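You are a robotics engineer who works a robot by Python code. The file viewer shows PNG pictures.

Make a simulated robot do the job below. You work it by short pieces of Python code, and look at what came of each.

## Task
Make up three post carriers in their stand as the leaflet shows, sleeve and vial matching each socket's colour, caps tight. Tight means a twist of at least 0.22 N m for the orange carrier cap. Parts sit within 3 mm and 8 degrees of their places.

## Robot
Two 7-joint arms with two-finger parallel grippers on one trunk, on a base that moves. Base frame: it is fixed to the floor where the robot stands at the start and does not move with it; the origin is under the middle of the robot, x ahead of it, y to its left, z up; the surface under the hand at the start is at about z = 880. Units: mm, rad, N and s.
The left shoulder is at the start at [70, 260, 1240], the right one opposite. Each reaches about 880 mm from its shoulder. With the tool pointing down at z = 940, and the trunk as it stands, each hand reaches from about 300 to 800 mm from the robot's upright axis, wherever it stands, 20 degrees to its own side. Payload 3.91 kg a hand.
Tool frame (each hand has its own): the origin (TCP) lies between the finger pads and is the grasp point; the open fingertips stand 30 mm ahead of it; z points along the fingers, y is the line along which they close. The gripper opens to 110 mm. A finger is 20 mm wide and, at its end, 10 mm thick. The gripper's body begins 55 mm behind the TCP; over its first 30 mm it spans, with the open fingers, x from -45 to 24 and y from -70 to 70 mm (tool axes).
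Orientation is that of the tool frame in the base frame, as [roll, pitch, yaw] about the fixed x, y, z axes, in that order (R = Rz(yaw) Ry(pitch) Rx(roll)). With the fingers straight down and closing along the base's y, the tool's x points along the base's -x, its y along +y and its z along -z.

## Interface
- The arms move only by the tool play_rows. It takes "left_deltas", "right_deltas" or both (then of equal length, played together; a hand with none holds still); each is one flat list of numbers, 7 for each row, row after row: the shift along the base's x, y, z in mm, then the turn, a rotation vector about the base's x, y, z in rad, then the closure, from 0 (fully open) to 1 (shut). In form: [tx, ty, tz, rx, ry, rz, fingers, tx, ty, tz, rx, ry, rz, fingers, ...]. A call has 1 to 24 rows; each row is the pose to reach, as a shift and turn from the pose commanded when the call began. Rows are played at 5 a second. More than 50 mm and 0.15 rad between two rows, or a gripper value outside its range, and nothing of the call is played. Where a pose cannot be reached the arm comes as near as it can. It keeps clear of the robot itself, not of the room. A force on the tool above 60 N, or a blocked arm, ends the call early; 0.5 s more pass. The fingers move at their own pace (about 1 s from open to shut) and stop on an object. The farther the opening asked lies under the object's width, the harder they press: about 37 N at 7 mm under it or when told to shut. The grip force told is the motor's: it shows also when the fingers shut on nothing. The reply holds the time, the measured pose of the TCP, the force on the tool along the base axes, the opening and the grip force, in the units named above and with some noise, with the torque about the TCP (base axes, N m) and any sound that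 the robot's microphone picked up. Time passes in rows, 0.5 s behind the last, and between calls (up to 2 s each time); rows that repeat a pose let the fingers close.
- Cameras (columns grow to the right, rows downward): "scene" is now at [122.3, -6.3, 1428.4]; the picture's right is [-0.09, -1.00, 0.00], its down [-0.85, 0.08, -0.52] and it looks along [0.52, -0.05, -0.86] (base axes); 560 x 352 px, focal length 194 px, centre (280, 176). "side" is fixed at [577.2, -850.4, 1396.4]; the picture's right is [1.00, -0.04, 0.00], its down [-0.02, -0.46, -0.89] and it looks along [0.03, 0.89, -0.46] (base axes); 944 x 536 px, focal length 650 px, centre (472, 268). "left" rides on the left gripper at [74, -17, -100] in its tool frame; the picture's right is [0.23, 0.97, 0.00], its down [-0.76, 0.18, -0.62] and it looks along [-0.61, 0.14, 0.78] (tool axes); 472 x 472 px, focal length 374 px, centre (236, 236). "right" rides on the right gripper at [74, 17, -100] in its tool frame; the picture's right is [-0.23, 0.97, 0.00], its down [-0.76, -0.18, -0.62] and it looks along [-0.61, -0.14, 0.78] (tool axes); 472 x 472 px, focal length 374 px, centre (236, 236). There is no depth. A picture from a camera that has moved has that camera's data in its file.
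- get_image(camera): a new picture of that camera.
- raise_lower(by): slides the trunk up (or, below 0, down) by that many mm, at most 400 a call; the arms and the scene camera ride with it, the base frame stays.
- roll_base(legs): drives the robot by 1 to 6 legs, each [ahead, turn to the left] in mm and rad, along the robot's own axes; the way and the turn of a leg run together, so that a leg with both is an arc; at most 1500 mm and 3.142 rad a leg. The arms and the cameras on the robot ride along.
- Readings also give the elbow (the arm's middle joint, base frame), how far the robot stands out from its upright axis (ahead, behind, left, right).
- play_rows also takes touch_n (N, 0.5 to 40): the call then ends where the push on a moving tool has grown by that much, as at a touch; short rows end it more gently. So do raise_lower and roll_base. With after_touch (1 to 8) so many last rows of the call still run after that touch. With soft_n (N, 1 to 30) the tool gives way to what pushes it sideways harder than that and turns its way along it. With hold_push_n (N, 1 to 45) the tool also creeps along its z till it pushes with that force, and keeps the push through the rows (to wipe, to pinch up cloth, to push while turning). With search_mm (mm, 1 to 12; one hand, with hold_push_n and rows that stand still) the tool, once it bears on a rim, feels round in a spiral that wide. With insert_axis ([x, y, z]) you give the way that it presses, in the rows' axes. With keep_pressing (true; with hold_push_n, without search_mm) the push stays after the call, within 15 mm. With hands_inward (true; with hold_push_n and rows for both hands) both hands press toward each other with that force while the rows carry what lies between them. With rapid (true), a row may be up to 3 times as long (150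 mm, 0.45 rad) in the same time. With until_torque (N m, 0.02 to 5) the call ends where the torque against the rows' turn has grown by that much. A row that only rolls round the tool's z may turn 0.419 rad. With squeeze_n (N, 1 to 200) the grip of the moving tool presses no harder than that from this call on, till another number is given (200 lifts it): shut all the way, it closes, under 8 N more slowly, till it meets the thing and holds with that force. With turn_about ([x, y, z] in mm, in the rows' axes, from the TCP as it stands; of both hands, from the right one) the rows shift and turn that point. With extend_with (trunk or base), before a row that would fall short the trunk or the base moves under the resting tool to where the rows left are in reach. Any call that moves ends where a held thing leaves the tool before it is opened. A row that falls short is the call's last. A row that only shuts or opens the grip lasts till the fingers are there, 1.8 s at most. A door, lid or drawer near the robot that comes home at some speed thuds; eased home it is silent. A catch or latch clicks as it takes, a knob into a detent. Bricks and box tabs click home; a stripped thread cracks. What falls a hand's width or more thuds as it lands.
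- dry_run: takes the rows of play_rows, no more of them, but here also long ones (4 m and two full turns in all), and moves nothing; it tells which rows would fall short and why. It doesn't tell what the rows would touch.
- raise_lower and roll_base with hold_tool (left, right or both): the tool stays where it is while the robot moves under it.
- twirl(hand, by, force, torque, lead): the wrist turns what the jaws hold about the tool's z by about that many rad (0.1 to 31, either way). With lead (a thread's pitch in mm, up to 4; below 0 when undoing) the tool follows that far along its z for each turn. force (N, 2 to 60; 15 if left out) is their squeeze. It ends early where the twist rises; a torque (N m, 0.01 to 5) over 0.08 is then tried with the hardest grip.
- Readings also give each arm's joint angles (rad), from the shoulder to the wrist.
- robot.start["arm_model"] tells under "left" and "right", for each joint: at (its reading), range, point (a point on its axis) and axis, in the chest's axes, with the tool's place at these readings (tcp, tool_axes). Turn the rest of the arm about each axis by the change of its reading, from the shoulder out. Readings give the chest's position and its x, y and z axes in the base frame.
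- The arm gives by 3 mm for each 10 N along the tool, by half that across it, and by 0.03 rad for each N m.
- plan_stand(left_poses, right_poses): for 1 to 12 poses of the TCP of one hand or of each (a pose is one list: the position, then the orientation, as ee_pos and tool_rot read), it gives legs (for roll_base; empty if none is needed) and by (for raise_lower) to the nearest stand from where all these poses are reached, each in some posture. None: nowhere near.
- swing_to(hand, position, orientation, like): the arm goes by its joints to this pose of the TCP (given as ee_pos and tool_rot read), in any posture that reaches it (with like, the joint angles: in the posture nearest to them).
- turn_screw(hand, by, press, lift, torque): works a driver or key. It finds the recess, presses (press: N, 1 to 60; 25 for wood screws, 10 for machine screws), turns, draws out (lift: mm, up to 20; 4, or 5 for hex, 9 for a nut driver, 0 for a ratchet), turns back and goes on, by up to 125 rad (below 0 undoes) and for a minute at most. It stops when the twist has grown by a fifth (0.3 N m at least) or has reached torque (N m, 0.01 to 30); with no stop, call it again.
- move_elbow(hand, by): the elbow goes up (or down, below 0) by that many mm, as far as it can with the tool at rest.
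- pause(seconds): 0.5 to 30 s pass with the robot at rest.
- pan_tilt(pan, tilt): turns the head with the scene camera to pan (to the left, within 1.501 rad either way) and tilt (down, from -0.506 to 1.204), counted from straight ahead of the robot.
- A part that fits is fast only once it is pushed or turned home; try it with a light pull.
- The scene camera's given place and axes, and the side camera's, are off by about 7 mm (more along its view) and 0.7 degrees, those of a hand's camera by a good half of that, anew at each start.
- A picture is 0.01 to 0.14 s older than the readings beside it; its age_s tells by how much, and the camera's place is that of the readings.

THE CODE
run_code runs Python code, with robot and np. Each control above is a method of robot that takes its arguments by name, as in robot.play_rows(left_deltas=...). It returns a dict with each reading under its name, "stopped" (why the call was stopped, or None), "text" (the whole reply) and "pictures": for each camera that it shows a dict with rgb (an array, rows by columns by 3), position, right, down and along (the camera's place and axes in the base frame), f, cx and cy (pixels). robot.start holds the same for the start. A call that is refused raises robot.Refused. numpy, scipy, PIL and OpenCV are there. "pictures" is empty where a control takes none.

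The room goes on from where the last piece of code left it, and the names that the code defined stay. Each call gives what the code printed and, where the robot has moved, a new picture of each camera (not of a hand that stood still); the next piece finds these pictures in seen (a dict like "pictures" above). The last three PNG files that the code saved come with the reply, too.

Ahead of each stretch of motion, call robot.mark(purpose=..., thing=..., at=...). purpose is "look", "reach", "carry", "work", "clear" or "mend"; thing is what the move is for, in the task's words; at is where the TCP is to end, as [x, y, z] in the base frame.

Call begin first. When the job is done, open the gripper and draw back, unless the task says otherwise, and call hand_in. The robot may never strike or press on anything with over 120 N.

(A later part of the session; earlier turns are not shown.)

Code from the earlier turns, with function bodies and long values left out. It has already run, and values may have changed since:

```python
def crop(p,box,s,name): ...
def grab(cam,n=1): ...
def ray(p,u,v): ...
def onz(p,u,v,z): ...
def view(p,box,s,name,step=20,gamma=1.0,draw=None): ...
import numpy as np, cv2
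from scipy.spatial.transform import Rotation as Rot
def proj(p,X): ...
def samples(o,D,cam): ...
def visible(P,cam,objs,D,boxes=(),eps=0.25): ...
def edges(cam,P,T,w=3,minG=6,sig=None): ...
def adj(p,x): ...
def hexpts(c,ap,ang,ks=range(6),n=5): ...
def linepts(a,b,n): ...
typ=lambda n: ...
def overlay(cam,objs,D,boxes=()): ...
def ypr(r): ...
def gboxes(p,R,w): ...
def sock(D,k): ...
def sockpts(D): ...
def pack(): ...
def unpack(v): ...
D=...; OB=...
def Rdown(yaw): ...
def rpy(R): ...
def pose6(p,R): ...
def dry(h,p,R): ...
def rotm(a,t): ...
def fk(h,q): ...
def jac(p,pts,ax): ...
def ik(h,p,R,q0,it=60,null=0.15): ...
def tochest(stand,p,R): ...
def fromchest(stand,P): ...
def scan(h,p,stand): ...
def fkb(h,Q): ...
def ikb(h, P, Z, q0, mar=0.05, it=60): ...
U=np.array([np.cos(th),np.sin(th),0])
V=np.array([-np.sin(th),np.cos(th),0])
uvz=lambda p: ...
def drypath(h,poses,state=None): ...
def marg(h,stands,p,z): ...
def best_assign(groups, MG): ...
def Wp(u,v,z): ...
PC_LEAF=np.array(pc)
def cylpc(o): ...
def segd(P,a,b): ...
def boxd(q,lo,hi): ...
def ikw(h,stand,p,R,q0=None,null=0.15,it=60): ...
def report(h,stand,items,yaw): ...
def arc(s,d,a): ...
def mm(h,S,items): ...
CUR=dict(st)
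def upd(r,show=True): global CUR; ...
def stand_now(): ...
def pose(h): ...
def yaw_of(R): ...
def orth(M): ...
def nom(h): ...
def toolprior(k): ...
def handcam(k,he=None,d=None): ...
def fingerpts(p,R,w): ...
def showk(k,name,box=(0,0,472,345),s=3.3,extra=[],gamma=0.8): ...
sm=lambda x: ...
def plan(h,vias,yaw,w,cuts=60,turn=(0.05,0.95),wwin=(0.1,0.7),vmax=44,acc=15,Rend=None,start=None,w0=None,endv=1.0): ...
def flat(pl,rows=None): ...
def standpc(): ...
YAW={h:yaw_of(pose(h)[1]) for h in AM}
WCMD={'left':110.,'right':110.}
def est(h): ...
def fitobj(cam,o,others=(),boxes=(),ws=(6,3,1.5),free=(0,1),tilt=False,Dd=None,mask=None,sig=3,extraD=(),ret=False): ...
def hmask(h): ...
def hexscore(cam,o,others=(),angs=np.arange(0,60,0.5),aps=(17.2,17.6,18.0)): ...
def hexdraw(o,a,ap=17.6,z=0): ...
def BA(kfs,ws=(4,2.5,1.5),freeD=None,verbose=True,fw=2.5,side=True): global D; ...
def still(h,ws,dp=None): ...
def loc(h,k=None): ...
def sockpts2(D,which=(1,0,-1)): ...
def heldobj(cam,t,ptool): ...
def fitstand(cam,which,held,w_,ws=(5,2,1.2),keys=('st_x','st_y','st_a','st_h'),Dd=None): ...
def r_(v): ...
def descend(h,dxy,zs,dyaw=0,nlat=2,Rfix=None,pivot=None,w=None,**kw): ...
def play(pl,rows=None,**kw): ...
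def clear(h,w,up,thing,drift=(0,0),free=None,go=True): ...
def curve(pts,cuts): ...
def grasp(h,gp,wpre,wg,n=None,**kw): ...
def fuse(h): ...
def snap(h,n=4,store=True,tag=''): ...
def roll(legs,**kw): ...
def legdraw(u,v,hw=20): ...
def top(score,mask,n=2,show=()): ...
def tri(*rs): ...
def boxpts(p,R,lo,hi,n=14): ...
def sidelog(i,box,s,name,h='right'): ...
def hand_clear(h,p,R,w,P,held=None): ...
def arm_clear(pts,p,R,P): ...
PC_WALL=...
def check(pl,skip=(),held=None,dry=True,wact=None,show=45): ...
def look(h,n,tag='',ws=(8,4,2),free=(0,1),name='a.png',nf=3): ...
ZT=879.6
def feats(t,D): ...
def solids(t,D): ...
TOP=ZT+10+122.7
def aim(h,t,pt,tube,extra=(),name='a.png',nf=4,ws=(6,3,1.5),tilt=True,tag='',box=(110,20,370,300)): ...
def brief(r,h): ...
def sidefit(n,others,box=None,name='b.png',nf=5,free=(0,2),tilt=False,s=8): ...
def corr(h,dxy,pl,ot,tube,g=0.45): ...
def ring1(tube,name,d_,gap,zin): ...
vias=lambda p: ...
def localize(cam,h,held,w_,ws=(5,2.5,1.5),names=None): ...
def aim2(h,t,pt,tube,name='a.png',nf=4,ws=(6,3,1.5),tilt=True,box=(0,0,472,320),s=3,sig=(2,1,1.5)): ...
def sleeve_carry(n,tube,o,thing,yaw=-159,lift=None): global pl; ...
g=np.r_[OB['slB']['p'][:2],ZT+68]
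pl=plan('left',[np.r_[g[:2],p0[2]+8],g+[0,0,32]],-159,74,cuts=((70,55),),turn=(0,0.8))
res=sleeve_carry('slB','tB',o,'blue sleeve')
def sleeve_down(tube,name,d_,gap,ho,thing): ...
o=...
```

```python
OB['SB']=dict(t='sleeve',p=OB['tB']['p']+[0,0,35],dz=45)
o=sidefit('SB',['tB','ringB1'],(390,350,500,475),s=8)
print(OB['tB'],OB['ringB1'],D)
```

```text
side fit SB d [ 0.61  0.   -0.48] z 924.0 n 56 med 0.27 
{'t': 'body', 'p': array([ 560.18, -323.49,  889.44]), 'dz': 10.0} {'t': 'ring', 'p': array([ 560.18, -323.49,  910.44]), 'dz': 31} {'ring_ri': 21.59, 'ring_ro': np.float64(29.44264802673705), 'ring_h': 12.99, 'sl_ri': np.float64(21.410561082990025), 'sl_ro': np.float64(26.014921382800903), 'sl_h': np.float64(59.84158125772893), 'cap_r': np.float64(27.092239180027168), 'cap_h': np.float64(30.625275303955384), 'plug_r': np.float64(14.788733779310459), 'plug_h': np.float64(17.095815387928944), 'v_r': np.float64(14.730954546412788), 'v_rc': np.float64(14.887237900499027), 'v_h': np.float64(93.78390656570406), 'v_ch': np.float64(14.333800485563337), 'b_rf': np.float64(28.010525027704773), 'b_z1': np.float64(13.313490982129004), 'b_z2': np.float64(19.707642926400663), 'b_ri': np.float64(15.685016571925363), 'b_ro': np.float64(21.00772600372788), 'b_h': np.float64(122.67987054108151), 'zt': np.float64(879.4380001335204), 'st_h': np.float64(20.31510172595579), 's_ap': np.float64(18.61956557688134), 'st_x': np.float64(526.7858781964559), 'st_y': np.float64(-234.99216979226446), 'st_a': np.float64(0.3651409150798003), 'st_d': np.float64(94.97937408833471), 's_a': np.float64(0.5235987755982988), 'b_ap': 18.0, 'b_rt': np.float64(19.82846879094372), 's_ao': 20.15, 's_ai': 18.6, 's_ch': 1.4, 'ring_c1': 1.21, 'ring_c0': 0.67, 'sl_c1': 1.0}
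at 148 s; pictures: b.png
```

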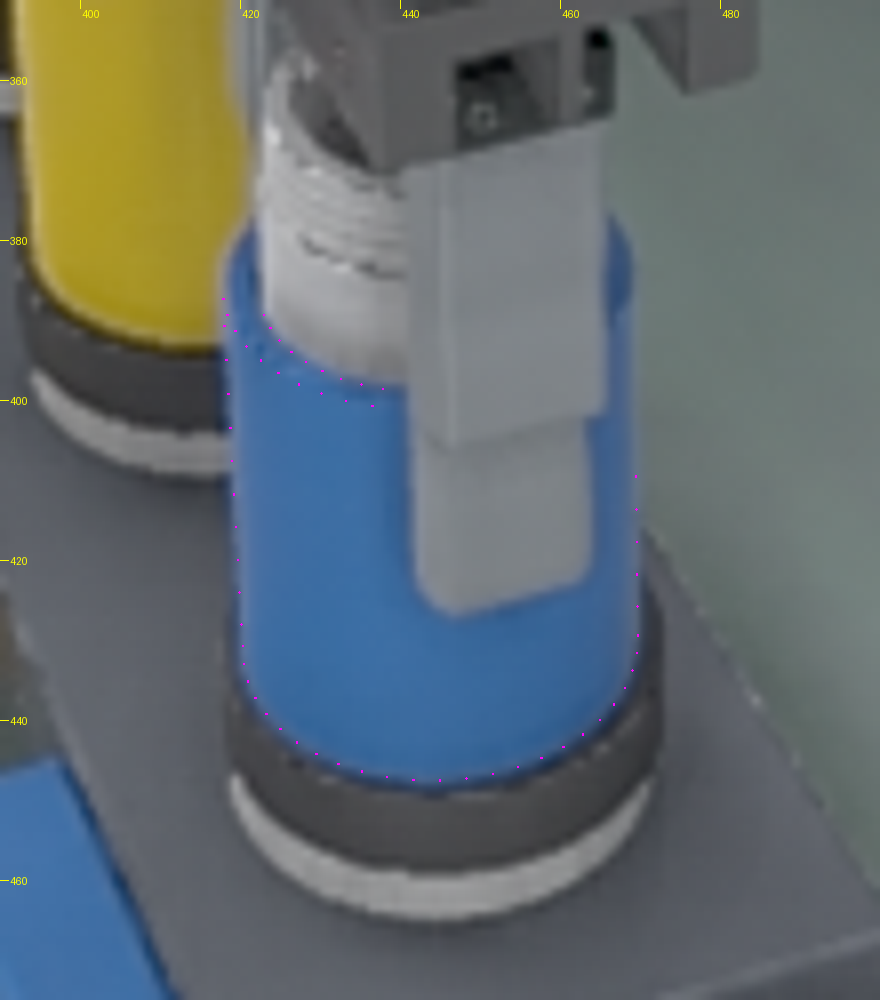

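```python
OB['SB']['p']=OB['tB']['p']+[0,0,34.3]; OB['SY']['p']=OB['tY']['p']+[0,0,34.5]
r=clear('left',66,72,'blue sleeve')
g=np.r_[OB['slR']['p'][:2],ZT+68]
fuse('left')
p0=est('left')[0]; print(p0)
pl=plan('left',[np.r_[g[:2],p0[2]+8],g+[0,0,32]],-159,74,cuts=((110,55),),turn=(0,0.8))
if check(pl)>8:
    robot.mark(purpose='reach',thing='red sleeve',at=g.tolist())
    r=play(pl)
    k,c,o=look('left','slR',free=(0,1,2))
```

```text
t 150.3 stopped: - | p [ 560.1 -325.2 1063.4] yaw -159.1 tilt [-0.23  0.13] w 66.5 grip 0.1 F [-0.2, -0.5, 0.2] T [-0.01, 0.02, -0.01] q [ 1.74 -0.02 -1.97  1.49 -1.18  0.21  0.79]
   aim err [ 1.17 -1.14 -1.71]
   vs cmd chain [ 1.3 -0.3 -2.3] [-0.11 -0.04  0.  ]
[ 559.63 -324.42 1063.9 ]
rows 13 L 330 jmargin 0.37 q7 0.30..0.80 n 32 | clear {'slR': (15, 'fing', 31), 'tB': (23, 'fing', 2), 'tY': (30, 'fing', 3)}
every row is in reach
t 153.3 stopped: - | p [ 710.9 -107.7  978.3] yaw -159.0 tilt [0.39 0.11] w 74.4 grip 0.0 F [-0.7, 0.8, -0.3] T [0.02, -0.02, 0.01] q [ 1.65  0.51 -2.18  1.55 -1.    0.07  0.32]
   aim err [-2.57 -0.8  -1.3 ]
   vs cmd chain [-1.74 -0.32 -3.1 ] [ 0.01 -0.38  0.03]
slR [ 712.64 -106.03  879.19] n 133 med 0.37 vs map [-0.83  0.87 -0.25] in tool [ 0.7  -0.06 99.62]
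at 153 s; pictures: scene, left, side, a.png
```

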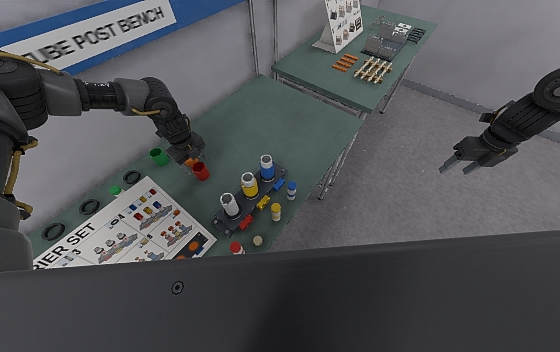

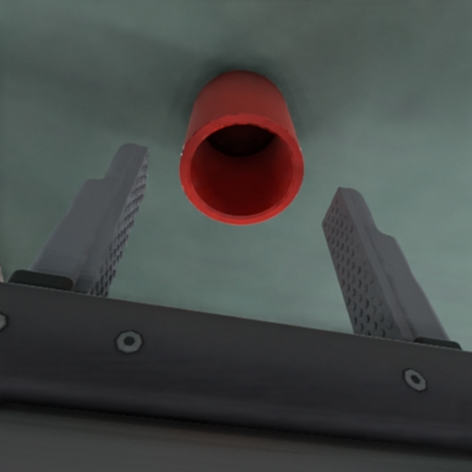

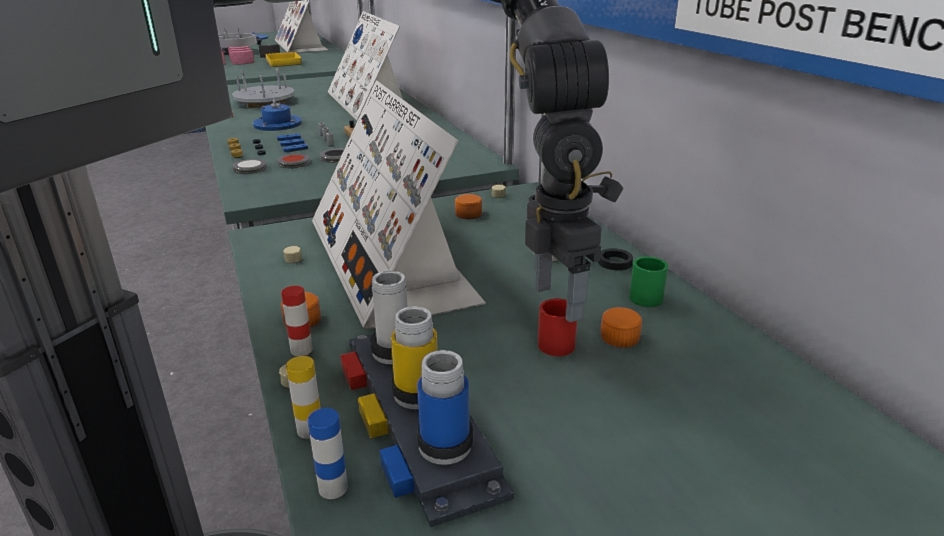

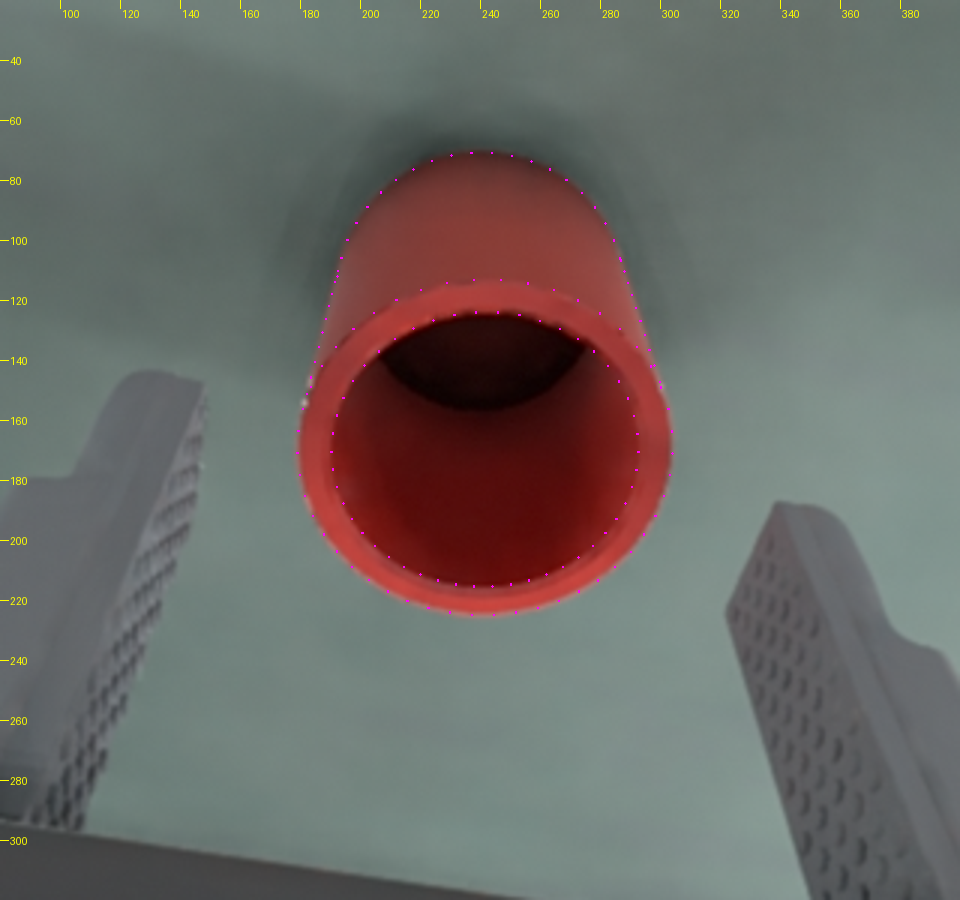

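```python
res=sleeve_carry('slR','tR',o,'red sleeve'); print(res and res[:2])
```

```text
rows 15 L 421 jmargin 0.18 q7 0.28..1.23 n 42 | clear {'tR': (11, 'held', 41), 'capB': (42, 'held', 0)}
t 155.5 stopped: - | p [ 712.9 -105.3  948.3] yaw -159.0 tilt [-0.34 -0.23] w 51.0 grip 21.7 F [-0.3, -0.3, 0.8] T [0.0, 0.03, -0.01] q [ 1.58  0.5  -2.19  1.49 -0.96  0.06  0.28]
   aim err [0.26 0.73 0.7 ]
   vs cmd chain [-1.07  1.59 -1.9 ] [-0.26  0.06  0.03]
rows 15 L 421 jmargin 0.18 q7 0.27..1.23 n 42 | clear {'tR': (11, 'held', 41), 'capB': (43, 'held', 0)}
every row is in reach
t 158.9 stopped: - | p [ 494.9 -149.6 1091.1] yaw -158.9 tilt [0.23 0.05] w 51.0 grip 21.7 F [0.1, -0.6, -1.3] T [0.01, 0.02, 0.03] q [ 1.85  0.31 -1.96  2.31 -1.18  0.    1.23]
   aim err [ 1.81 -3.41  0.8 ]
   vs cmd chain [ 0.75 -1.14 -1.14] [-0.25 -0.12  0.14]
held in tool [ 1.29  0.26 69.16] axis [-0.77 -0.27] n 113 med 0.37 | loc [-0.14 -1.92  0.09] [ 0.14 -0.26 -0.63] n 419 med 0.26
dxy [-3.22  1.71] gap 9.5
transient [ 1.7 -2. ] -> correction [-2.46  0.81]
(array([-2.46,  0.81]), np.float64(9.461337745624078))
at 159 s; pictures: scene, left, side, a.png
```

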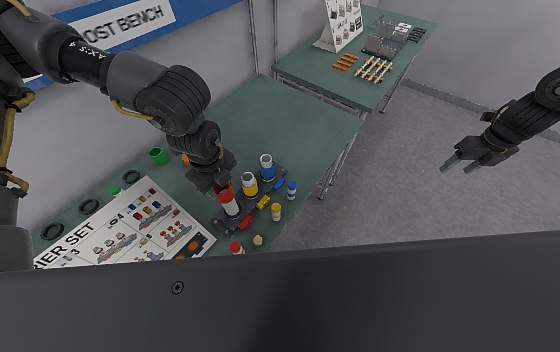

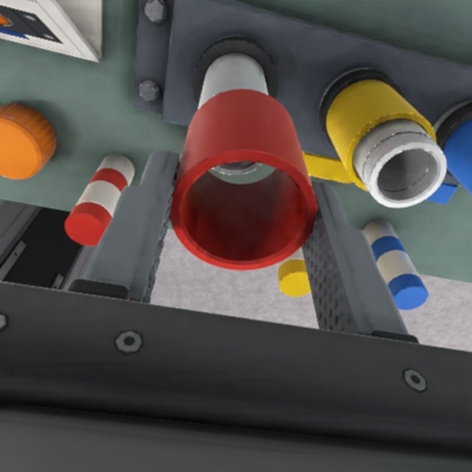

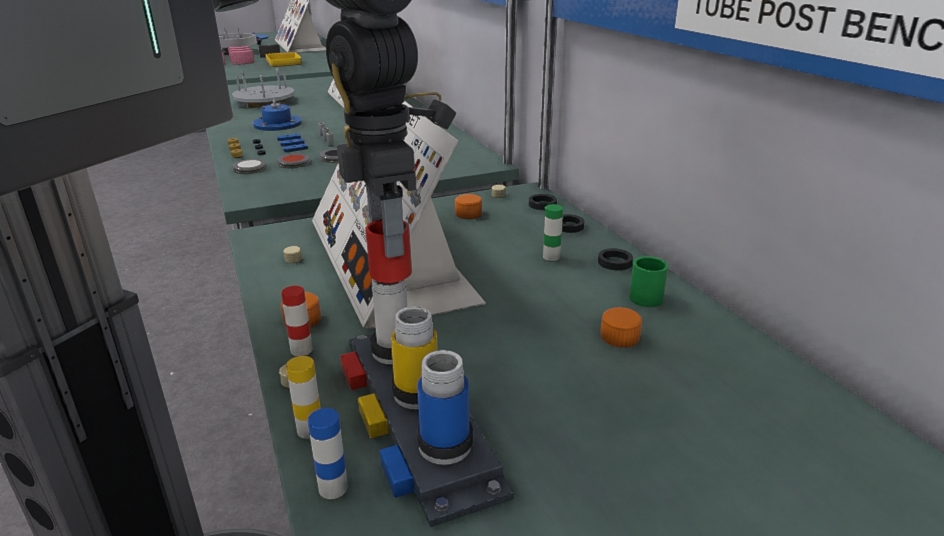

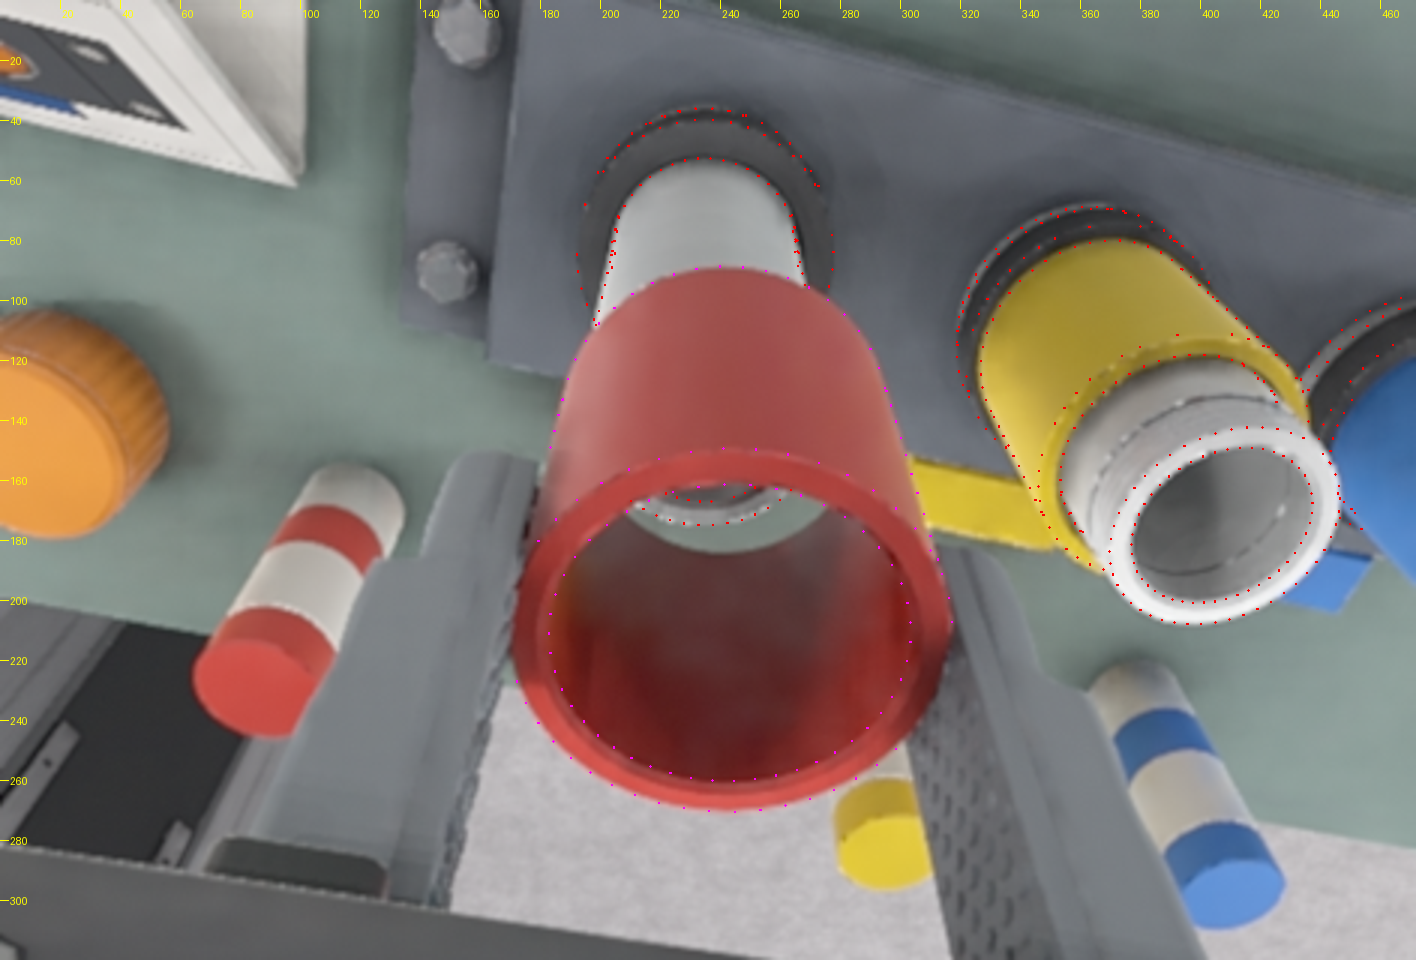

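```python
def sleeve_down(tube,name,d_,gap,ho,thing):
    tot=gap+122.7-34.5; z0=[gap*0.2,gap*0.5,gap-1,gap+3,gap+8]
    zs=z0+list(np.linspace(z0[-1],tot-6,8)[1:])+[tot-3,tot-1,tot+0.5,tot+2,tot+3.5,tot+5]
    z_before=est('left')[0][2]; r=descend('left',d_,zs,touch_n=5)
    k,c=fuse('left'); went=z_before-c['p'][2]
    print('went down %.1f of %.1f'%(went,tot))
    if abs(went-tot)>3.5: return False
    clear('left',66,72,thing); OB[name]=dict(t='sleeve',p=OB[tube]['p']+[0,0,34.5],dz=44.5)
    return True
print(sleeve_down('tR','SR',*res,'red sleeve'))
if 'SR' in OB:
    o=sidefit('SR',['tB','tY','SY','SB','tR','ringR1'],(345,255,455,395),s=6)
```

```text
t 164.4 stopped: stopped in row 17 (left hand): the force on the tool changed by as much as was asked; the comma | p [ 492.2 -148.3  994.8] yaw -158.9 tilt [0.18 0.17] w 51.0 grip 22.4 F [0.6, -0.4, 1.4] T [-0.05, 0.02, -0.03] q [ 1.62  0.28 -2.07  2.18 -1.14 -0.23  1.12]
   aim err [ 0.   -1.77  6.43]
went down 95.7 of 97.7
t 166.2 stopped: - | p [ 491.3 -148.5 1065. ] yaw -158.9 tilt [0.23 0.05] w 66.0 grip 0.1 F [0.3, 0.5, -0.5] T [-0.02, 0.02, 0.02] q [ 1.78  0.3  -1.98  2.29 -1.19 -0.07  1.22]
   aim err [ 0.03 -1.57 -2.29]
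   vs cmd chain [-0.9 -0.2 -1.8] [-0.12 -0.05 -0.  ]
True
side fit SR d [-0.09  0.    1.24] z 925.2 n 80 med 0.32
at 166 s; pictures: scene, left, side, b.png
```

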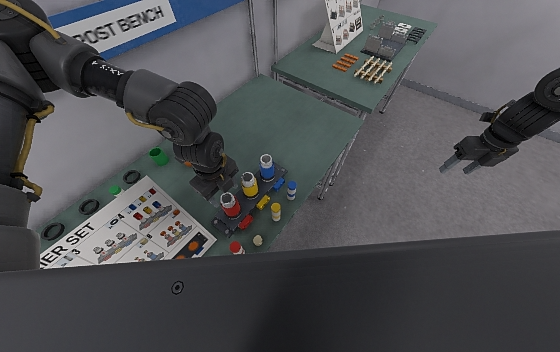

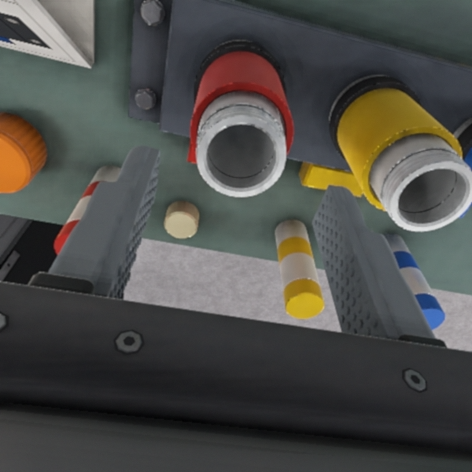

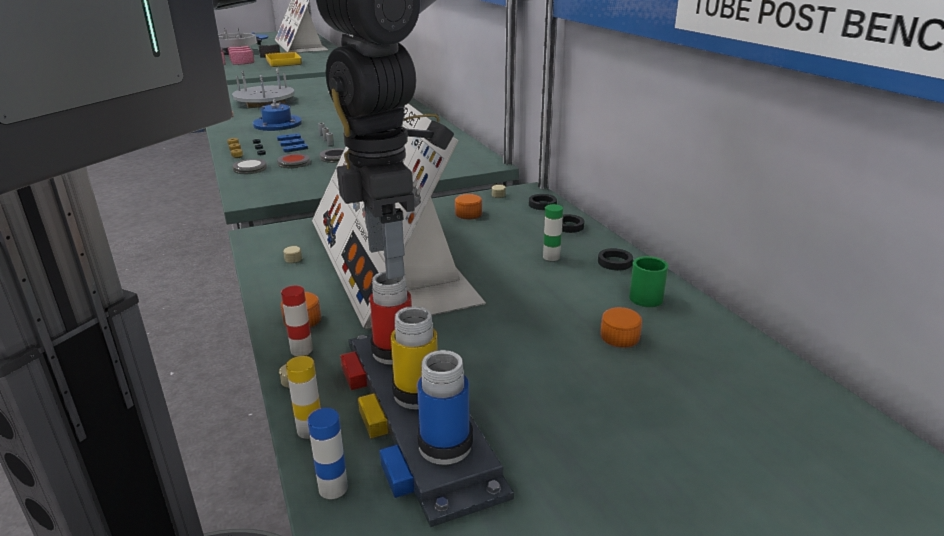

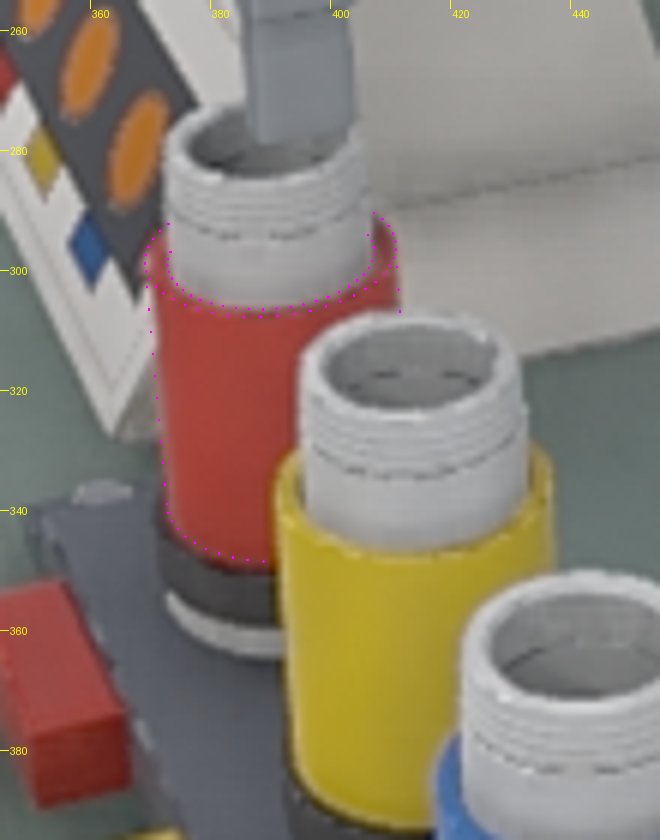

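```python
print(PC_WALL.shape, np.array([uvz(p) for p in PC_WALL]).min(0), np.array([uvz(p) for p in PC_WALL]).max(0))
print(stand_now(), CUR['left_joint angles'], CUR['left_elbow'])
```

```text
(3208, 3) [ 886. -700.  880.] [ 925.  290. 1468.]
(np.float64(94.4), np.float64(-96.3), np.float64(-0.4829688758565613), np.float64(1359.1)) [1.778, 0.304, -1.977, 2.293, -1.187, -0.072, 1.216] [636.8, 10.5, 1424.3]
at 166 s; pictures: none, as the robot has not moved
```

```python
print(U,V)
def Rlean(yaw,lean):
    # fingertips lean away from the camera side (about the closing axis)
    R=Rdown(np.radians(yaw)); return R@Rot.from_rotvec([0,-np.radians(lean),0]).as_matrix()
print(Rlean(21,10)[:,2], Rdown(np.radians(21))[:,0])
def posecl(h,p,R,w,skip=(),held=None,q0=None,s=None):
    s=s or stand_now()
    q,e,m,pts=ikw(h,s,p,R,q0,null=0.05,it=80)
    clouds={n:cylpc(o) for n,o in OB.items() if n not in skip}; clouds['leaf']=PC_LEAF; clouds['wall']=PC_WALL
    out={}
    for n,P in clouds.items():
        c=hand_clear(h,p,R,w,P,held)
        if n in('leaf','wall'): c.update(arm_clear(pts,p,R,P))
        k=min(c,key=c.get)
        if c[k]<40: out[n]=(round(c[k]),k)
    return q,e,m,out,pts
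qn=np.array(CUR['left_joint angles'])
for n in ['r5','r3','r4']:
    for yaw in (-30,-10,5,21):
        for lean in (0,):
            for dz in (0,30,60):
                p=np.r_[OB[n]['p'][:2],ZT+32.5+dz]
                q0=qn.copy(); q0[6]=2.2
                q,e,m,out,pts=posecl('left',p,Rlean(yaw,lean),78,skip=(n,),q0=q0)
                print(n,yaw,lean,dz,np.round(q,2),'m %.2f'%m,out, np.round(uvz(pts[4])))
```

```text
[0.93 0.36 0.  ] [-0.36  0.93  0.  ]
[ 0.16  0.06 -0.98] [-0.93 -0.36  0.  ]
r5 -30 0 0 [ 1.39  0.76 -2.12  0.81 -0.96  0.34  1.73] m 0.45 {'vG': (25, 'cam'), 'wall': (15, 'body')} [ 823. -187. 1175.]
r5 -30 0 30 [ 1.46  0.8  -2.12  0.9  -1.01  0.31  1.74] m 0.44 {'wall': (15, 'body')} [ 824. -186. 1206.]
r5 -30 0 60 [ 1.54  0.83 -2.14  0.97 -1.06  0.3   1.75] m 0.40 {'wall': (15, 'body')} [ 825. -186. 1236.]
r5 -10 0 0 [ 1.38  0.76 -2.1   0.8  -0.97  0.33  2.06] m 0.46 {'vG': (27, 'cam'), 'wall': (24, 'w2')} [ 824. -187. 1175.]
r5 -10 0 30 [ 1.46  0.8  -2.11  0.89 -1.02  0.31  2.08] m 0.44 {'wall': (24, 'w2')} [ 825. -186. 1206.]
r5 -10 0 60 [ 1.54  0.83 -2.12  0.96 -1.07  0.3   2.1 ] m 0.40 {'wall': (19, 'w2')} [ 825. -186. 1236.]
r5 5 0 0 [ 1.38  0.76 -2.08  0.8  -0.99  0.32  2.31] m 0.48 {'vG': (37, 'cam'), 'wall': (24, 'w2')} [ 824. -187. 1176.]
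r5 5 0 30 [ 1.45  0.8  -2.09  0.89 -1.03  0.3   2.33] m 0.43 {'wall': (24, 'w2')} [ 826. -186. 1206.]
r5 5 0 60 [ 1.53  0.83 -2.1   0.96 -1.08  0.29  2.35] m 0.39 {'wall': (18, 'w2')} [ 826. -185. 1236.]
r5 21 0 0 [ 1.36  0.76 -2.03  0.78 -1.02  0.3   2.56] m 0.44 {'wall': (24, 'w2')} [ 826. -187. 1176.]
r5 21 0 30 [ 1.43  0.8  -2.04  0.87 -1.06  0.27  2.58] m 0.40 {'wall': (24, 'w2')} [ 827. -186. 1207.]
r5 21 0 60 [ 1.51  0.83 -2.06  0.95 -1.11  0.27  2.6 ] m 0.36 {'wall': (17, 'w2')} [ 828. -185. 1237.]
r3 -30 0 0 [ 1.38  1.11 -2.11  1.   -0.9   0.28  1.55] m 0.46 {'wall': (11, 'body')} [ 834.  -23. 1177.]
r3 -30 0 30 [ 1.47  1.15 -2.12  1.07 -0.98  0.25  1.54] m 0.45 {'wall': (11, 'body')} [ 836.  -22. 1207.]
r3 -30 0 60 [ 1.57  1.18 -2.13  1.12 -1.05  0.23  1.53] m 0.41 {'wall': (9, 'w2')} [ 837.  -21. 1237.]
r3 -10 0 0 [ 1.37  1.11 -2.1   1.   -0.9   0.28  1.9 ] m 0.46 {'r4': (39, 'fing'), 'wall': (19, 'w2')} [ 834.  -23. 1177.]
r3 -10 0 30 [ 1.47  1.15 -2.11  1.07 -0.98  0.25  1.89] m 0.45 {'wall': (18, 'w2')} [ 836.  -22. 1207.]
r3 -10 0 60 [ 1.56  1.18 -2.13  1.12 -1.05  0.23  1.88] m 0.41 {'wall': (8, 'w2')} [ 837.  -21. 1238.]
r3 5 0 0 [ 1.37  1.11 -2.09  1.   -0.91  0.28  2.15] m 0.47 {'r4': (36, 'fing'), 'wall': (19, 'w2')} [ 834.  -23. 1177.]
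r3 5 0 30 [ 1.46  1.15 -2.11  1.07 -0.98  0.25  2.15] m 0.46 {'wall': (18, 'w2')} [ 836.  -21. 1207.]
r3 5 0 60 [ 1.56  1.18 -2.12  1.12 -1.06  0.23  2.14] m 0.41 {'wall': (8, 'w2')} [ 837.  -21. 1238.]
r3 21 0 0 [ 1.36  1.11 -2.07  1.   -0.92  0.27  2.42] m 0.49 {'r4': (37, 'fing'), 'wall': (19, 'w2')} [ 835.  -22. 1177.]
r3 21 0 30 [ 1.46  1.15 -2.09  1.06 -0.99  0.24  2.42] m 0.48 {'wall': (17, 'w2')} [ 836.  -21. 1207.]
r3 21 0 60 [ 1.55  1.18 -2.11  1.12 -1.06  0.23  2.42] m 0.40 {'wall': (8, 'w2')} [ 837.  -20. 1238.]
r4 -30 0 0 [ 1.31  1.24 -2.14  0.89 -0.83  0.4   1.36] m 0.42 {'wall': (6, 'body')} [ 838.   86. 1173.]
r4 -30 0 30 [ 1.42  1.29 -2.14  0.95 -0.93  0.35  1.32] m 0.42 {'wall': (6, 'body')} [ 841.   88. 1205.]
r4 -30 0 60 [ 1.54  1.33 -2.15  0.99 -1.04  0.31  1.28] m 0.42 {'wall': (2, 'w2')} [ 844.   90. 1236.]
r4 -10 0 0 [ 1.31  1.24 -2.14  0.89 -0.83  0.4   1.71] m 0.42 {'r3': (39, 'fing'), 'wall': (12, 'w2')} [ 838.   86. 1173.]
r4 -10 0 30 [ 1.42  1.29 -2.14  0.95 -0.93  0.35  1.67] m 0.42 {'wall': (12, 'w2')} [ 841.   88. 1205.]
r4 -10 0 60 [ 1.54  1.33 -2.15  0.99 -1.04  0.31  1.63] m 0.42 {'wall': (2, 'w2')} [ 844.   90. 1236.]
r4 5 0 0 [ 1.3   1.24 -2.14  0.89 -0.83  0.4   1.97] m 0.43 {'r3': (36, 'fing'), 'wall': (12, 'w2')} [ 838.   86. 1173.]
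r4 5 0 30 [ 1.42  1.29 -2.14  0.95 -0.93  0.35  1.93] m 0.42 {'wall': (12, 'w2')} [ 841.   88. 1205.]
r4 5 0 60 [ 1.54  1.33 -2.15  0.99 -1.04  0.31  1.89] m 0.42 {'wall': (2, 'w2')} [ 844.   90. 1236.]
r4 21 0 0 [ 1.3   1.24 -2.13  0.89 -0.84  0.4   2.25] m 0.44 {'r3': (37, 'fing'), 'wall': (12, 'w2')} [ 838.   86. 1173.]
r4 21 0 30 [ 1.42  1.29 -2.14  0.95 -0.94  0.35  2.21] m 0.43 {'wall': (12, 'w2')} [ 841.   88. 1205.]
r4 21 0 60 [ 1.54  1.33 -2.14  0.99 -1.04  0.31  2.17] m 0.42 {'wall': (2, 'w2')} [ 844.   90. 1236.]
at 166 s; pictures: none, as the robot has not moved
```

```python
def ringgrasp(p,yaw,lean):
    Rg=Rlean(yaw,lean); zt=26.2+lean*0.08
    return np.r_[p[:2],ZT+6.5]-Rg[:,2]*zt,Rg
gp,Rg=ringgrasp(OB['r5']['p'],0,8); print(gp,uvz(gp))
fuse('left')
hv=gp-Rg[:,2]*36
for vias,cuts in [([Wp(640,-320,1075),gp-Rg[:,2]*125,hv],((120,110),(70,55))),([Wp(690,-300,1075),gp-Rg[:,2]*120,hv],((150,110),(70,55)))]:
    pl=plan('left',vias,0,80,cuts=cuts,turn=(0.0,0.93),Rend=Rg)
    print(check(pl))
for t in ['tR','tY','tB']:
  for yw in (-90,-110,-130,-159):
    for ln in (8,12):
        R=Rlean(yw,ln); p=np.r_[OB[t]['p'][:2],991]-R[:,2]*27
        q,e,m,out,pts=posecl('left',p,R,72,skip=(t,'S'+t[1]),q0=np.array(CUR['left_joint angles']))
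        R=Rlean(yw,ln); p2=p+[0,0,70]
        q2,e,m2,out2,pts=posecl('left',p2,R,72,skip=(t,'S'+t[1]),q0=q)
        print(t,yw,ln,np.round(q,2),'m %.2f %.2f'%(m,m2),out,out2)
```

```text
[847.95 139.61 912.68] [ 842. -173.  913.]
rows 23 L 538 jmargin 0.27 q7 1.22..2.37 n 53 | clear {'tR': (27, 'fing', 0), 'r5': (28, 'fing', 52), 'leaf': (36, 'cam', 9), 'tY': (40, 'fing', 1), 'wall': (45, 'body', 52), 'slG': (45, 'fing', 52)}
every row is in reach
27.160409963769208
rows 23 L 535 jmargin 0.26 q7 1.22..2.37 n 53 | clear {'tR': (27, 'fing', 0), 'r5': (28, 'fing', 52), 'leaf': (30, 'body', 15), 'tY': (40, 'fing', 0), 'wall': (45, 'body', 52), 'slG': (45, 'fing', 52)}
every row is in reach
27.160409963769208
tR -90 8 [ 1.67  0.39 -2.07  2.3  -1.05 -0.33  2.29] m 0.21 0.12 {} {}
tR -90 12 [ 1.64  0.45 -2.05  2.33 -1.02 -0.4   2.25] m 0.18 0.08 {} {}
tR -110 8 [ 1.66  0.42 -2.05  2.27 -1.03 -0.26  1.89] m 0.24 0.15 {'SY': (39, 'fing'), 'leaf': (33, 'cam')} {}
tR -110 12 [ 1.62  0.49 -2.02  2.29 -1.   -0.3   1.82] m 0.23 0.13 {'SY': (39, 'fing'), 'leaf': (24, 'cam')} {}
tR -130 8 [ 1.66  0.43 -2.04  2.24 -1.03 -0.19  1.51] m 0.28 0.19 {'tY': (29, 'fing'), 'SY': (27, 'fing'), 'leaf': (23, 'cam')} {}
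tR -130 12 [ 1.62  0.5  -2.01  2.23 -1.   -0.19  1.43] m 0.28 0.19 {'tY': (30, 'fing'), 'SY': (27, 'fing'), 'leaf': (13, 'cam')} {}
tR -159 8 [ 1.67  0.4  -2.05  2.18 -1.04 -0.1   0.99] m 0.33 0.24 {'tY': (23, 'fing'), 'SY': (24, 'fing')} {}
tR -159 12 [ 1.64  0.46 -2.02  2.16 -1.01 -0.05  0.91] m 0.36 0.27 {'tY': (23, 'fing'), 'SY': (24, 'fing')} {}
tY -90 8 [ 1.65  0.25 -2.    1.98 -1.04 -0.16  2.16] m 0.42 0.43 {} {}
tY -90 12 [ 1.63  0.31 -1.98  2.02 -1.01 -0.23  2.13] m 0.45 0.41 {} {}
tY -110 8 [ 1.65  0.26 -2.    1.95 -1.03 -0.1   1.77] m 0.44 0.44 {'tR': (38, 'fing'), 'SB': (38, 'fing'), 'SR': (39, 'fing')} {}
tY -110 12 [ 1.62  0.33 -1.97  1.97 -0.99 -0.14  1.73] m 0.47 0.46 {'tR': (36, 'fing'), 'SB': (38, 'fing'), 'SR': (39, 'fing')} {}
tY -130 8 [ 1.65  0.26 -2.    1.91 -1.02 -0.03  1.4 ] m 0.45 0.45 {'tR': (24, 'fing'), 'tB': (28, 'fing'), 'SB': (26, 'fing'), 'SR': (27, 'fing')} {}
tY -130 12 [ 1.62  0.32 -1.97  1.92 -0.99 -0.03  1.34] m 0.48 0.47 {'tR': (23, 'fing'), 'tB': (29, 'fing'), 'SB': (26, 'fing'), 'SR': (27, 'fing')} {}
tY -159 8 [ 1.66  0.23 -2.02  1.85 -1.03  0.07  0.87] m 0.43 0.44 {'tR': (23, 'fing'), 'tB': (22, 'fing'), 'SB': (23, 'fing'), 'SR': (24, 'fing')} {}
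tY -159 12 [ 1.64  0.27 -2.    1.82 -1.01  0.11  0.81] m 0.46 0.45 {'tR': (23, 'fing'), 'tB': (22, 'fing'), 'SB': (23, 'fing'), 'SR': (24, 'fing')} {}
tB -90 8 [ 1.63  0.08 -1.96  1.59 -1.05 -0.01  1.99] m 0.41 0.41 {} {}
tB -90 12 [ 1.6   0.14 -1.93  1.65 -1.02 -0.08  1.98] m 0.45 0.44 {} {}
tB -110 8 [ 1.63  0.09 -1.97  1.55 -1.04  0.06  1.61] m 0.43 0.43 {'tY': (37, 'fing'), 'SY': (38, 'fing')} {}
tB -110 12 [ 1.6   0.15 -1.94  1.59 -1.    0.02  1.59] m 0.47 0.45 {'tY': (35, 'fing'), 'SY': (38, 'fing')} {}
tB -130 8 [ 1.63  0.07 -1.99  1.51 -1.03  0.14  1.24] m 0.43 0.43 {'tY': (23, 'fing'), 'SY': (26, 'fing')} {}
tB -130 12 [ 1.61  0.13 -1.96  1.53 -1.    0.13  1.2 ] m 0.47 0.45 {'tY': (22, 'fing'), 'SY': (26, 'fing')} {}
tB -159 8 [ 1.65  0.03 -2.02  1.43 -1.04  0.25  0.71] m 0.42 0.42 {'tY': (22, 'fing'), 'SY': (23, 'fing')} {}
tB -159 12 [ 1.63  0.06 -2.01  1.4  -1.02  0.3   0.66] m 0.44 0.43 {'tY': (22, 'fing'), 'SY': (23, 'fing')} {}
at 166 s; pictures: scene, side
```

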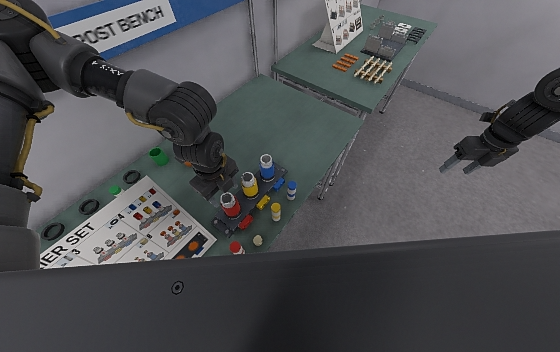

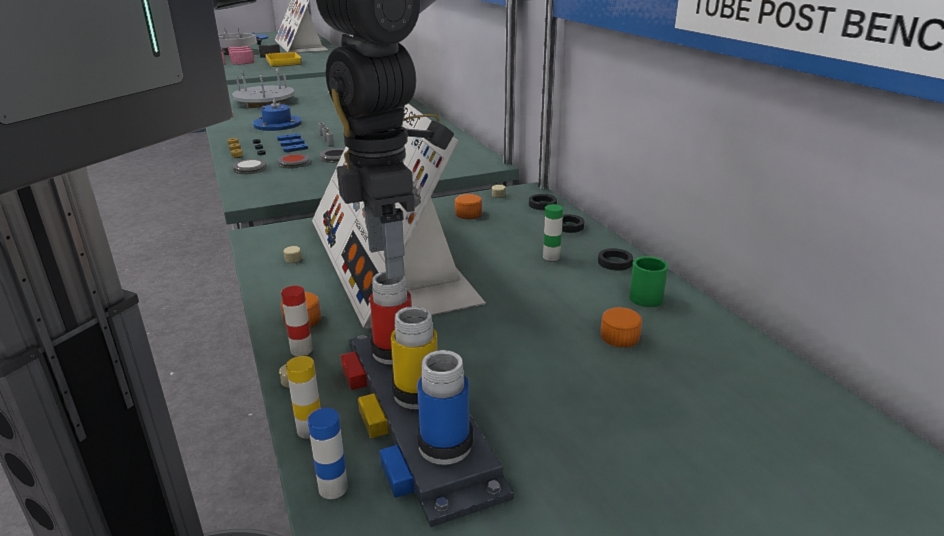

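```python
gp,Rg=ringgrasp(OB['r5']['p'],-2,5); hv=gp-Rg[:,2]*36
pl=plan('left',[Wp(640,-325,1075),gp-Rg[:,2]*60+[0,0,55]-U*10,hv],-2,80,cuts=((120,110),(70,55)),turn=(0.0,0.93),Rend=Rg)
if check(pl)>15:
    robot.mark(purpose='reach',thing='black ring',at=gp.tolist())
    r=play(pl)
    k,c,o=look('left','r5',free=(0,1,2))
```

```text
rows 23 L 534 jmargin 0.28 q7 1.22..2.31 n 53 | clear {'tR': (27, 'fing', 1), 'r5': (28, 'fing', 52), 'wall': (38, 'w2', 49), 'leaf': (38, 'cam', 9), 'tY': (39, 'fing', 1), 'slG': (44, 'fing', 52)}
every row is in reach
t 171.3 stopped: - | p [846.1 140.3 949.2] yaw -1.9 tilt [ 4.85 -0.48] w 79.6 grip 0.0 F [-0.4, 0.2, -0.4] T [-0.01, 0.0, 0.0] q [ 1.48  0.9  -2.03  1.09 -1.    0.14  2.28]
   aim err [-0.13  0.5   0.74]
   vs cmd chain [-0.61  2.02 -0.68] [-0.17  0.1   0.08]
r5 [853.22 141.46 878.74] n 141 med 0.15 vs map [ 1.54  1.85 -0.7 ] in tool [-0.61  1.23 70.83]
at 171 s; pictures: scene, left, side, a.png
```

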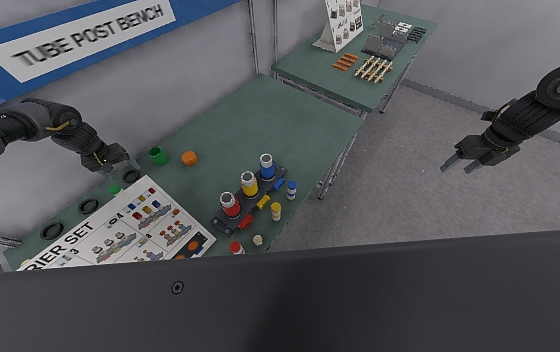

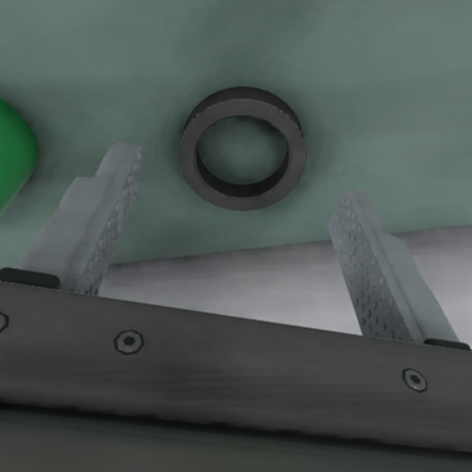

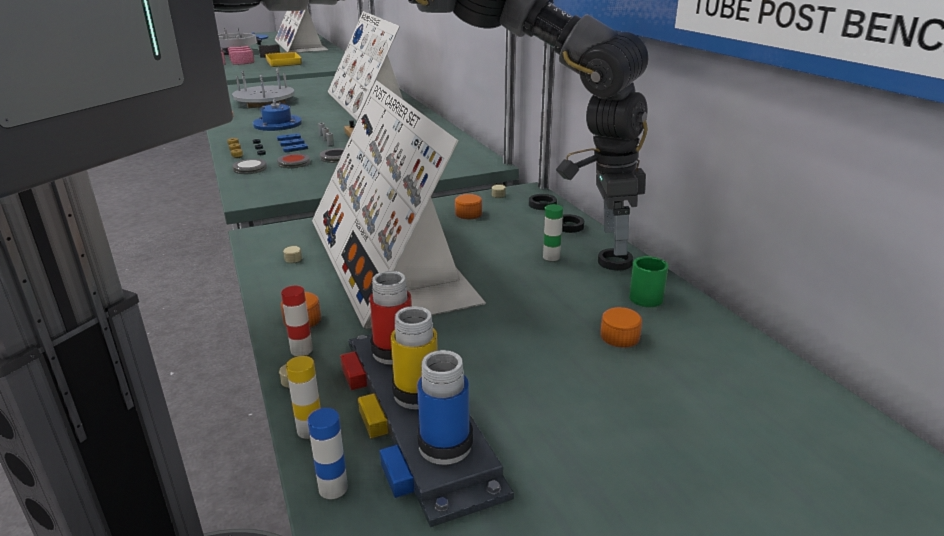

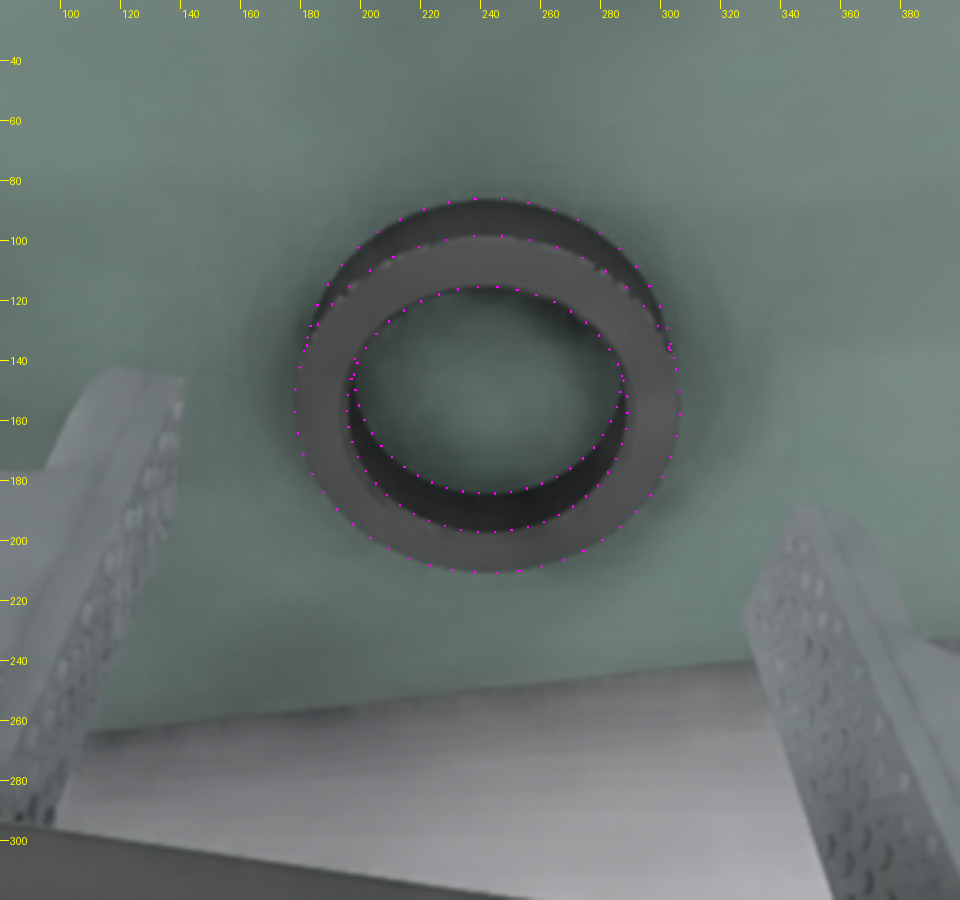

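```python
HR={'left':np.diag([-1,1,-1.]),'right':np.diag([-1,1,-1.])}
def heldobj(cam,t,ptool,h=None):
    h=h or cam.get('h','left')
    return dict(t=t,p=cam['p']+cam['R']@np.array(ptool,float),R=cam['R']@HR[h],B=cam['R'])
def grasp2(h,gp,Rg,wpre,wg,n=None,**kw):
    p0,R0=est(h); dp=np.array(gp)-p0; L=np.linalg.norm(dp); n=n or max(2,int(np.ceil(2*np.sqrt(L/12))))
    Rv=Rot.from_matrix(Rg@R0.T).as_rotvec(); rows=[]; ax=Rg[:,2]; da=ax*(dp@ax); dl=dp-da
    for i in range(n):
        f=float(sm((i+1)/n)); fl=float(sm((i+1)/max(1,n-1)))
        rows.append((p0+da*f+dl*fl,Rot.from_rotvec(Rv*fl*0.7).as_matrix()@R0,WCMD[h]+(wpre-WCMD[h])*fl))
    rows.append((rows[-1][0],rows[-1][1],wg))
    return play(dict(h=h,p0=p0,R0=R0,rows=rows,yaw=YAW[h]),**kw)
def ring_carry(n,tube,o,yaw0,lean,yaw1,mids,cuts,turn=(0.05,0.9),go=True):
    global pl,PT
    gp,Rg=ringgrasp(o['p'],yaw0,lean); gp[2]+=0.5*(o['p'][2]-ZT); Re=Rlean(yaw1,lean)
    PT=Rg.T@(np.r_[o['p'][:2],0.5*(ZT+o['p'][2])]-gp)
    hover=np.r_[OB[tube]['p'][:2],TOP+10]-Re@PT
    vias=lambda p:[p+[0,0,70]-U*12]+list(mids)+[hover+[0,0,42],hover]
    pl=plan('left',vias(gp),yaw1,53,cuts=cuts,w0=53,start=(gp,Rg),Rend=Re,turn=turn)
    if check(pl,skip=(n,),held=(30,18,35+lean*0.4),wact=58,dry=False)<=4 or not go: return
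    r=grasp2('left',gp,Rg,70,53); k,c=fuse('left')
    HR['left']=c['R'].T@Rot.from_euler('z',np.radians(yaw0)).as_matrix()
    Re=Rot.from_euler('z',np.radians(yaw1-yaw_of(c['R']))).as_matrix()@c['R']
    pl=plan('left',vias(c['p']),yaw1,53,cuts=cuts,w0=53,Rend=Re,turn=turn)
    if check(pl,skip=(n,),held=(30,18,35+lean*0.4),wact=58)>4 and 55<r['left_width']<60.5:
        robot.mark(purpose='carry',thing='black ring',at=(hover-[0,0,38]).tolist())
        r=play(pl); OB.pop(n)
        dxy,gap,ho,ot=aim2('left','ring',PT,tube); return corr('left',dxy,pl,ot,tube),gap,ho
ring_carry('r5','tR',o,-2,5,-90,[Wp(650,-335,1085)],((50,60),(110,90),(50,30)),go=False)
print(np.array([uvz(r_[0]) for r_ in pl['rows']]))
```

```text
rows 18 L 584 jmargin 0.16 q7 2.17..2.39 n 58 | clear {'tR': (5, 'held', 57), 'vG': (21, 'cam', 0), 'leaf': (28, 'cam', 39), 'SR': (32, 'held', 57), 'wall': (34, 'body', 0)}
[[ 844. -172.  919.]
 [ 840. -173.  939.]
 [ 829. -179.  968.]
 [ 809. -194.  993.]
 [ 782. -218. 1011.]
 [ 753. -244. 1027.]
 [ 724. -269. 1043.]
 [ 693. -293. 1059.]
 [ 659. -311. 1072.]
 [ 622. -323. 1082.]
 [ 585. -327. 1088.]
 [ 546. -325. 1090.]
 [ 505. -320. 1092.]
 [ 463. -316. 1095.]
 [ 429. -313. 1092.]
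 [ 412. -311. 1080.]
 [ 409. -311. 1062.]
 [ 409. -311. 1055.]]
at 171 s; pictures: none, as the robot has not moved
```

```python
_handcam=handcam
def handcam(k,he=None,d=None):
    q=_handcam(k,he,d); q['h']=k['h']; return q
res=ring_carry('r5','tR',o,-2,5,-90,[Wp(650,-338,1085)],((50,60),(110,90),(50,30))); print(res and res[:2])
```

```text
rows 18 L 586 jmargin 0.16 q7 2.17..2.39 n 58 | clear {'tR': (5, 'held', 57), 'vG': (21, 'cam', 0), 'leaf': (29, 'cam', 39), 'SR': (32, 'held', 57), 'wall': (34, 'body', 0)}
t 173.6 stopped: - | p [849.2 139.2 911.3] yaw -2.0 tilt [ 5.04 -0.08] w 57.4 grip 21.7 F [-0.6, 0.6, -0.9] T [-0.02, 0.02, -0.01] q [ 1.39  0.84 -2.06  0.98 -0.91  0.17  2.27]
   aim err [-1.71 -2.35 -0.87]
   vs cmd chain [-1.84  0.2  -1.48] [0.03 0.01 0.05]
rows 18 L 584 jmargin 0.16 q7 2.17..2.40 n 58 | clear {'tR': (5, 'held', 57), 'vG': (21, 'cam', 0), 'leaf': (29, 'cam', 39), 'SR': (32, 'held', 57), 'wall': (36, 'body', 0), 'slG': (44, 'body', 0)}
every row is in reach
t 177.5 stopped: - | p [ 493.3 -144.9 1054.4] yaw -90.0 tilt [ 0.15 -4.81] w 57.4 grip 21.6 F [0.3, 0.0, -0.2] T [-0.01, -0.01, 0.01] q [ 1.7   0.38 -1.93  2.33 -1.2  -0.19  2.38]
   aim err [ 0.21 -1.03 -0.9 ]
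   vs cmd chain [-1.57 -0.3  -2.05] [ 0.24 -0.09  0.08]
held in tool [ 0.14  0.16 32.81] axis [-0.01 -0.23] n 123 med 0.23 | loc [-0.    1.44  0.51] [-0.08 -0.02 -0.55] n 314 med 0.27
dxy [ 0.96 -0.13] gap 10.4
transient [-1.21  0.45] -> correction [0.42 0.07]
(array([0.42, 0.07]), np.float64(10.368593956378632))
at 178 s; pictures: scene, left, side, a.png
```

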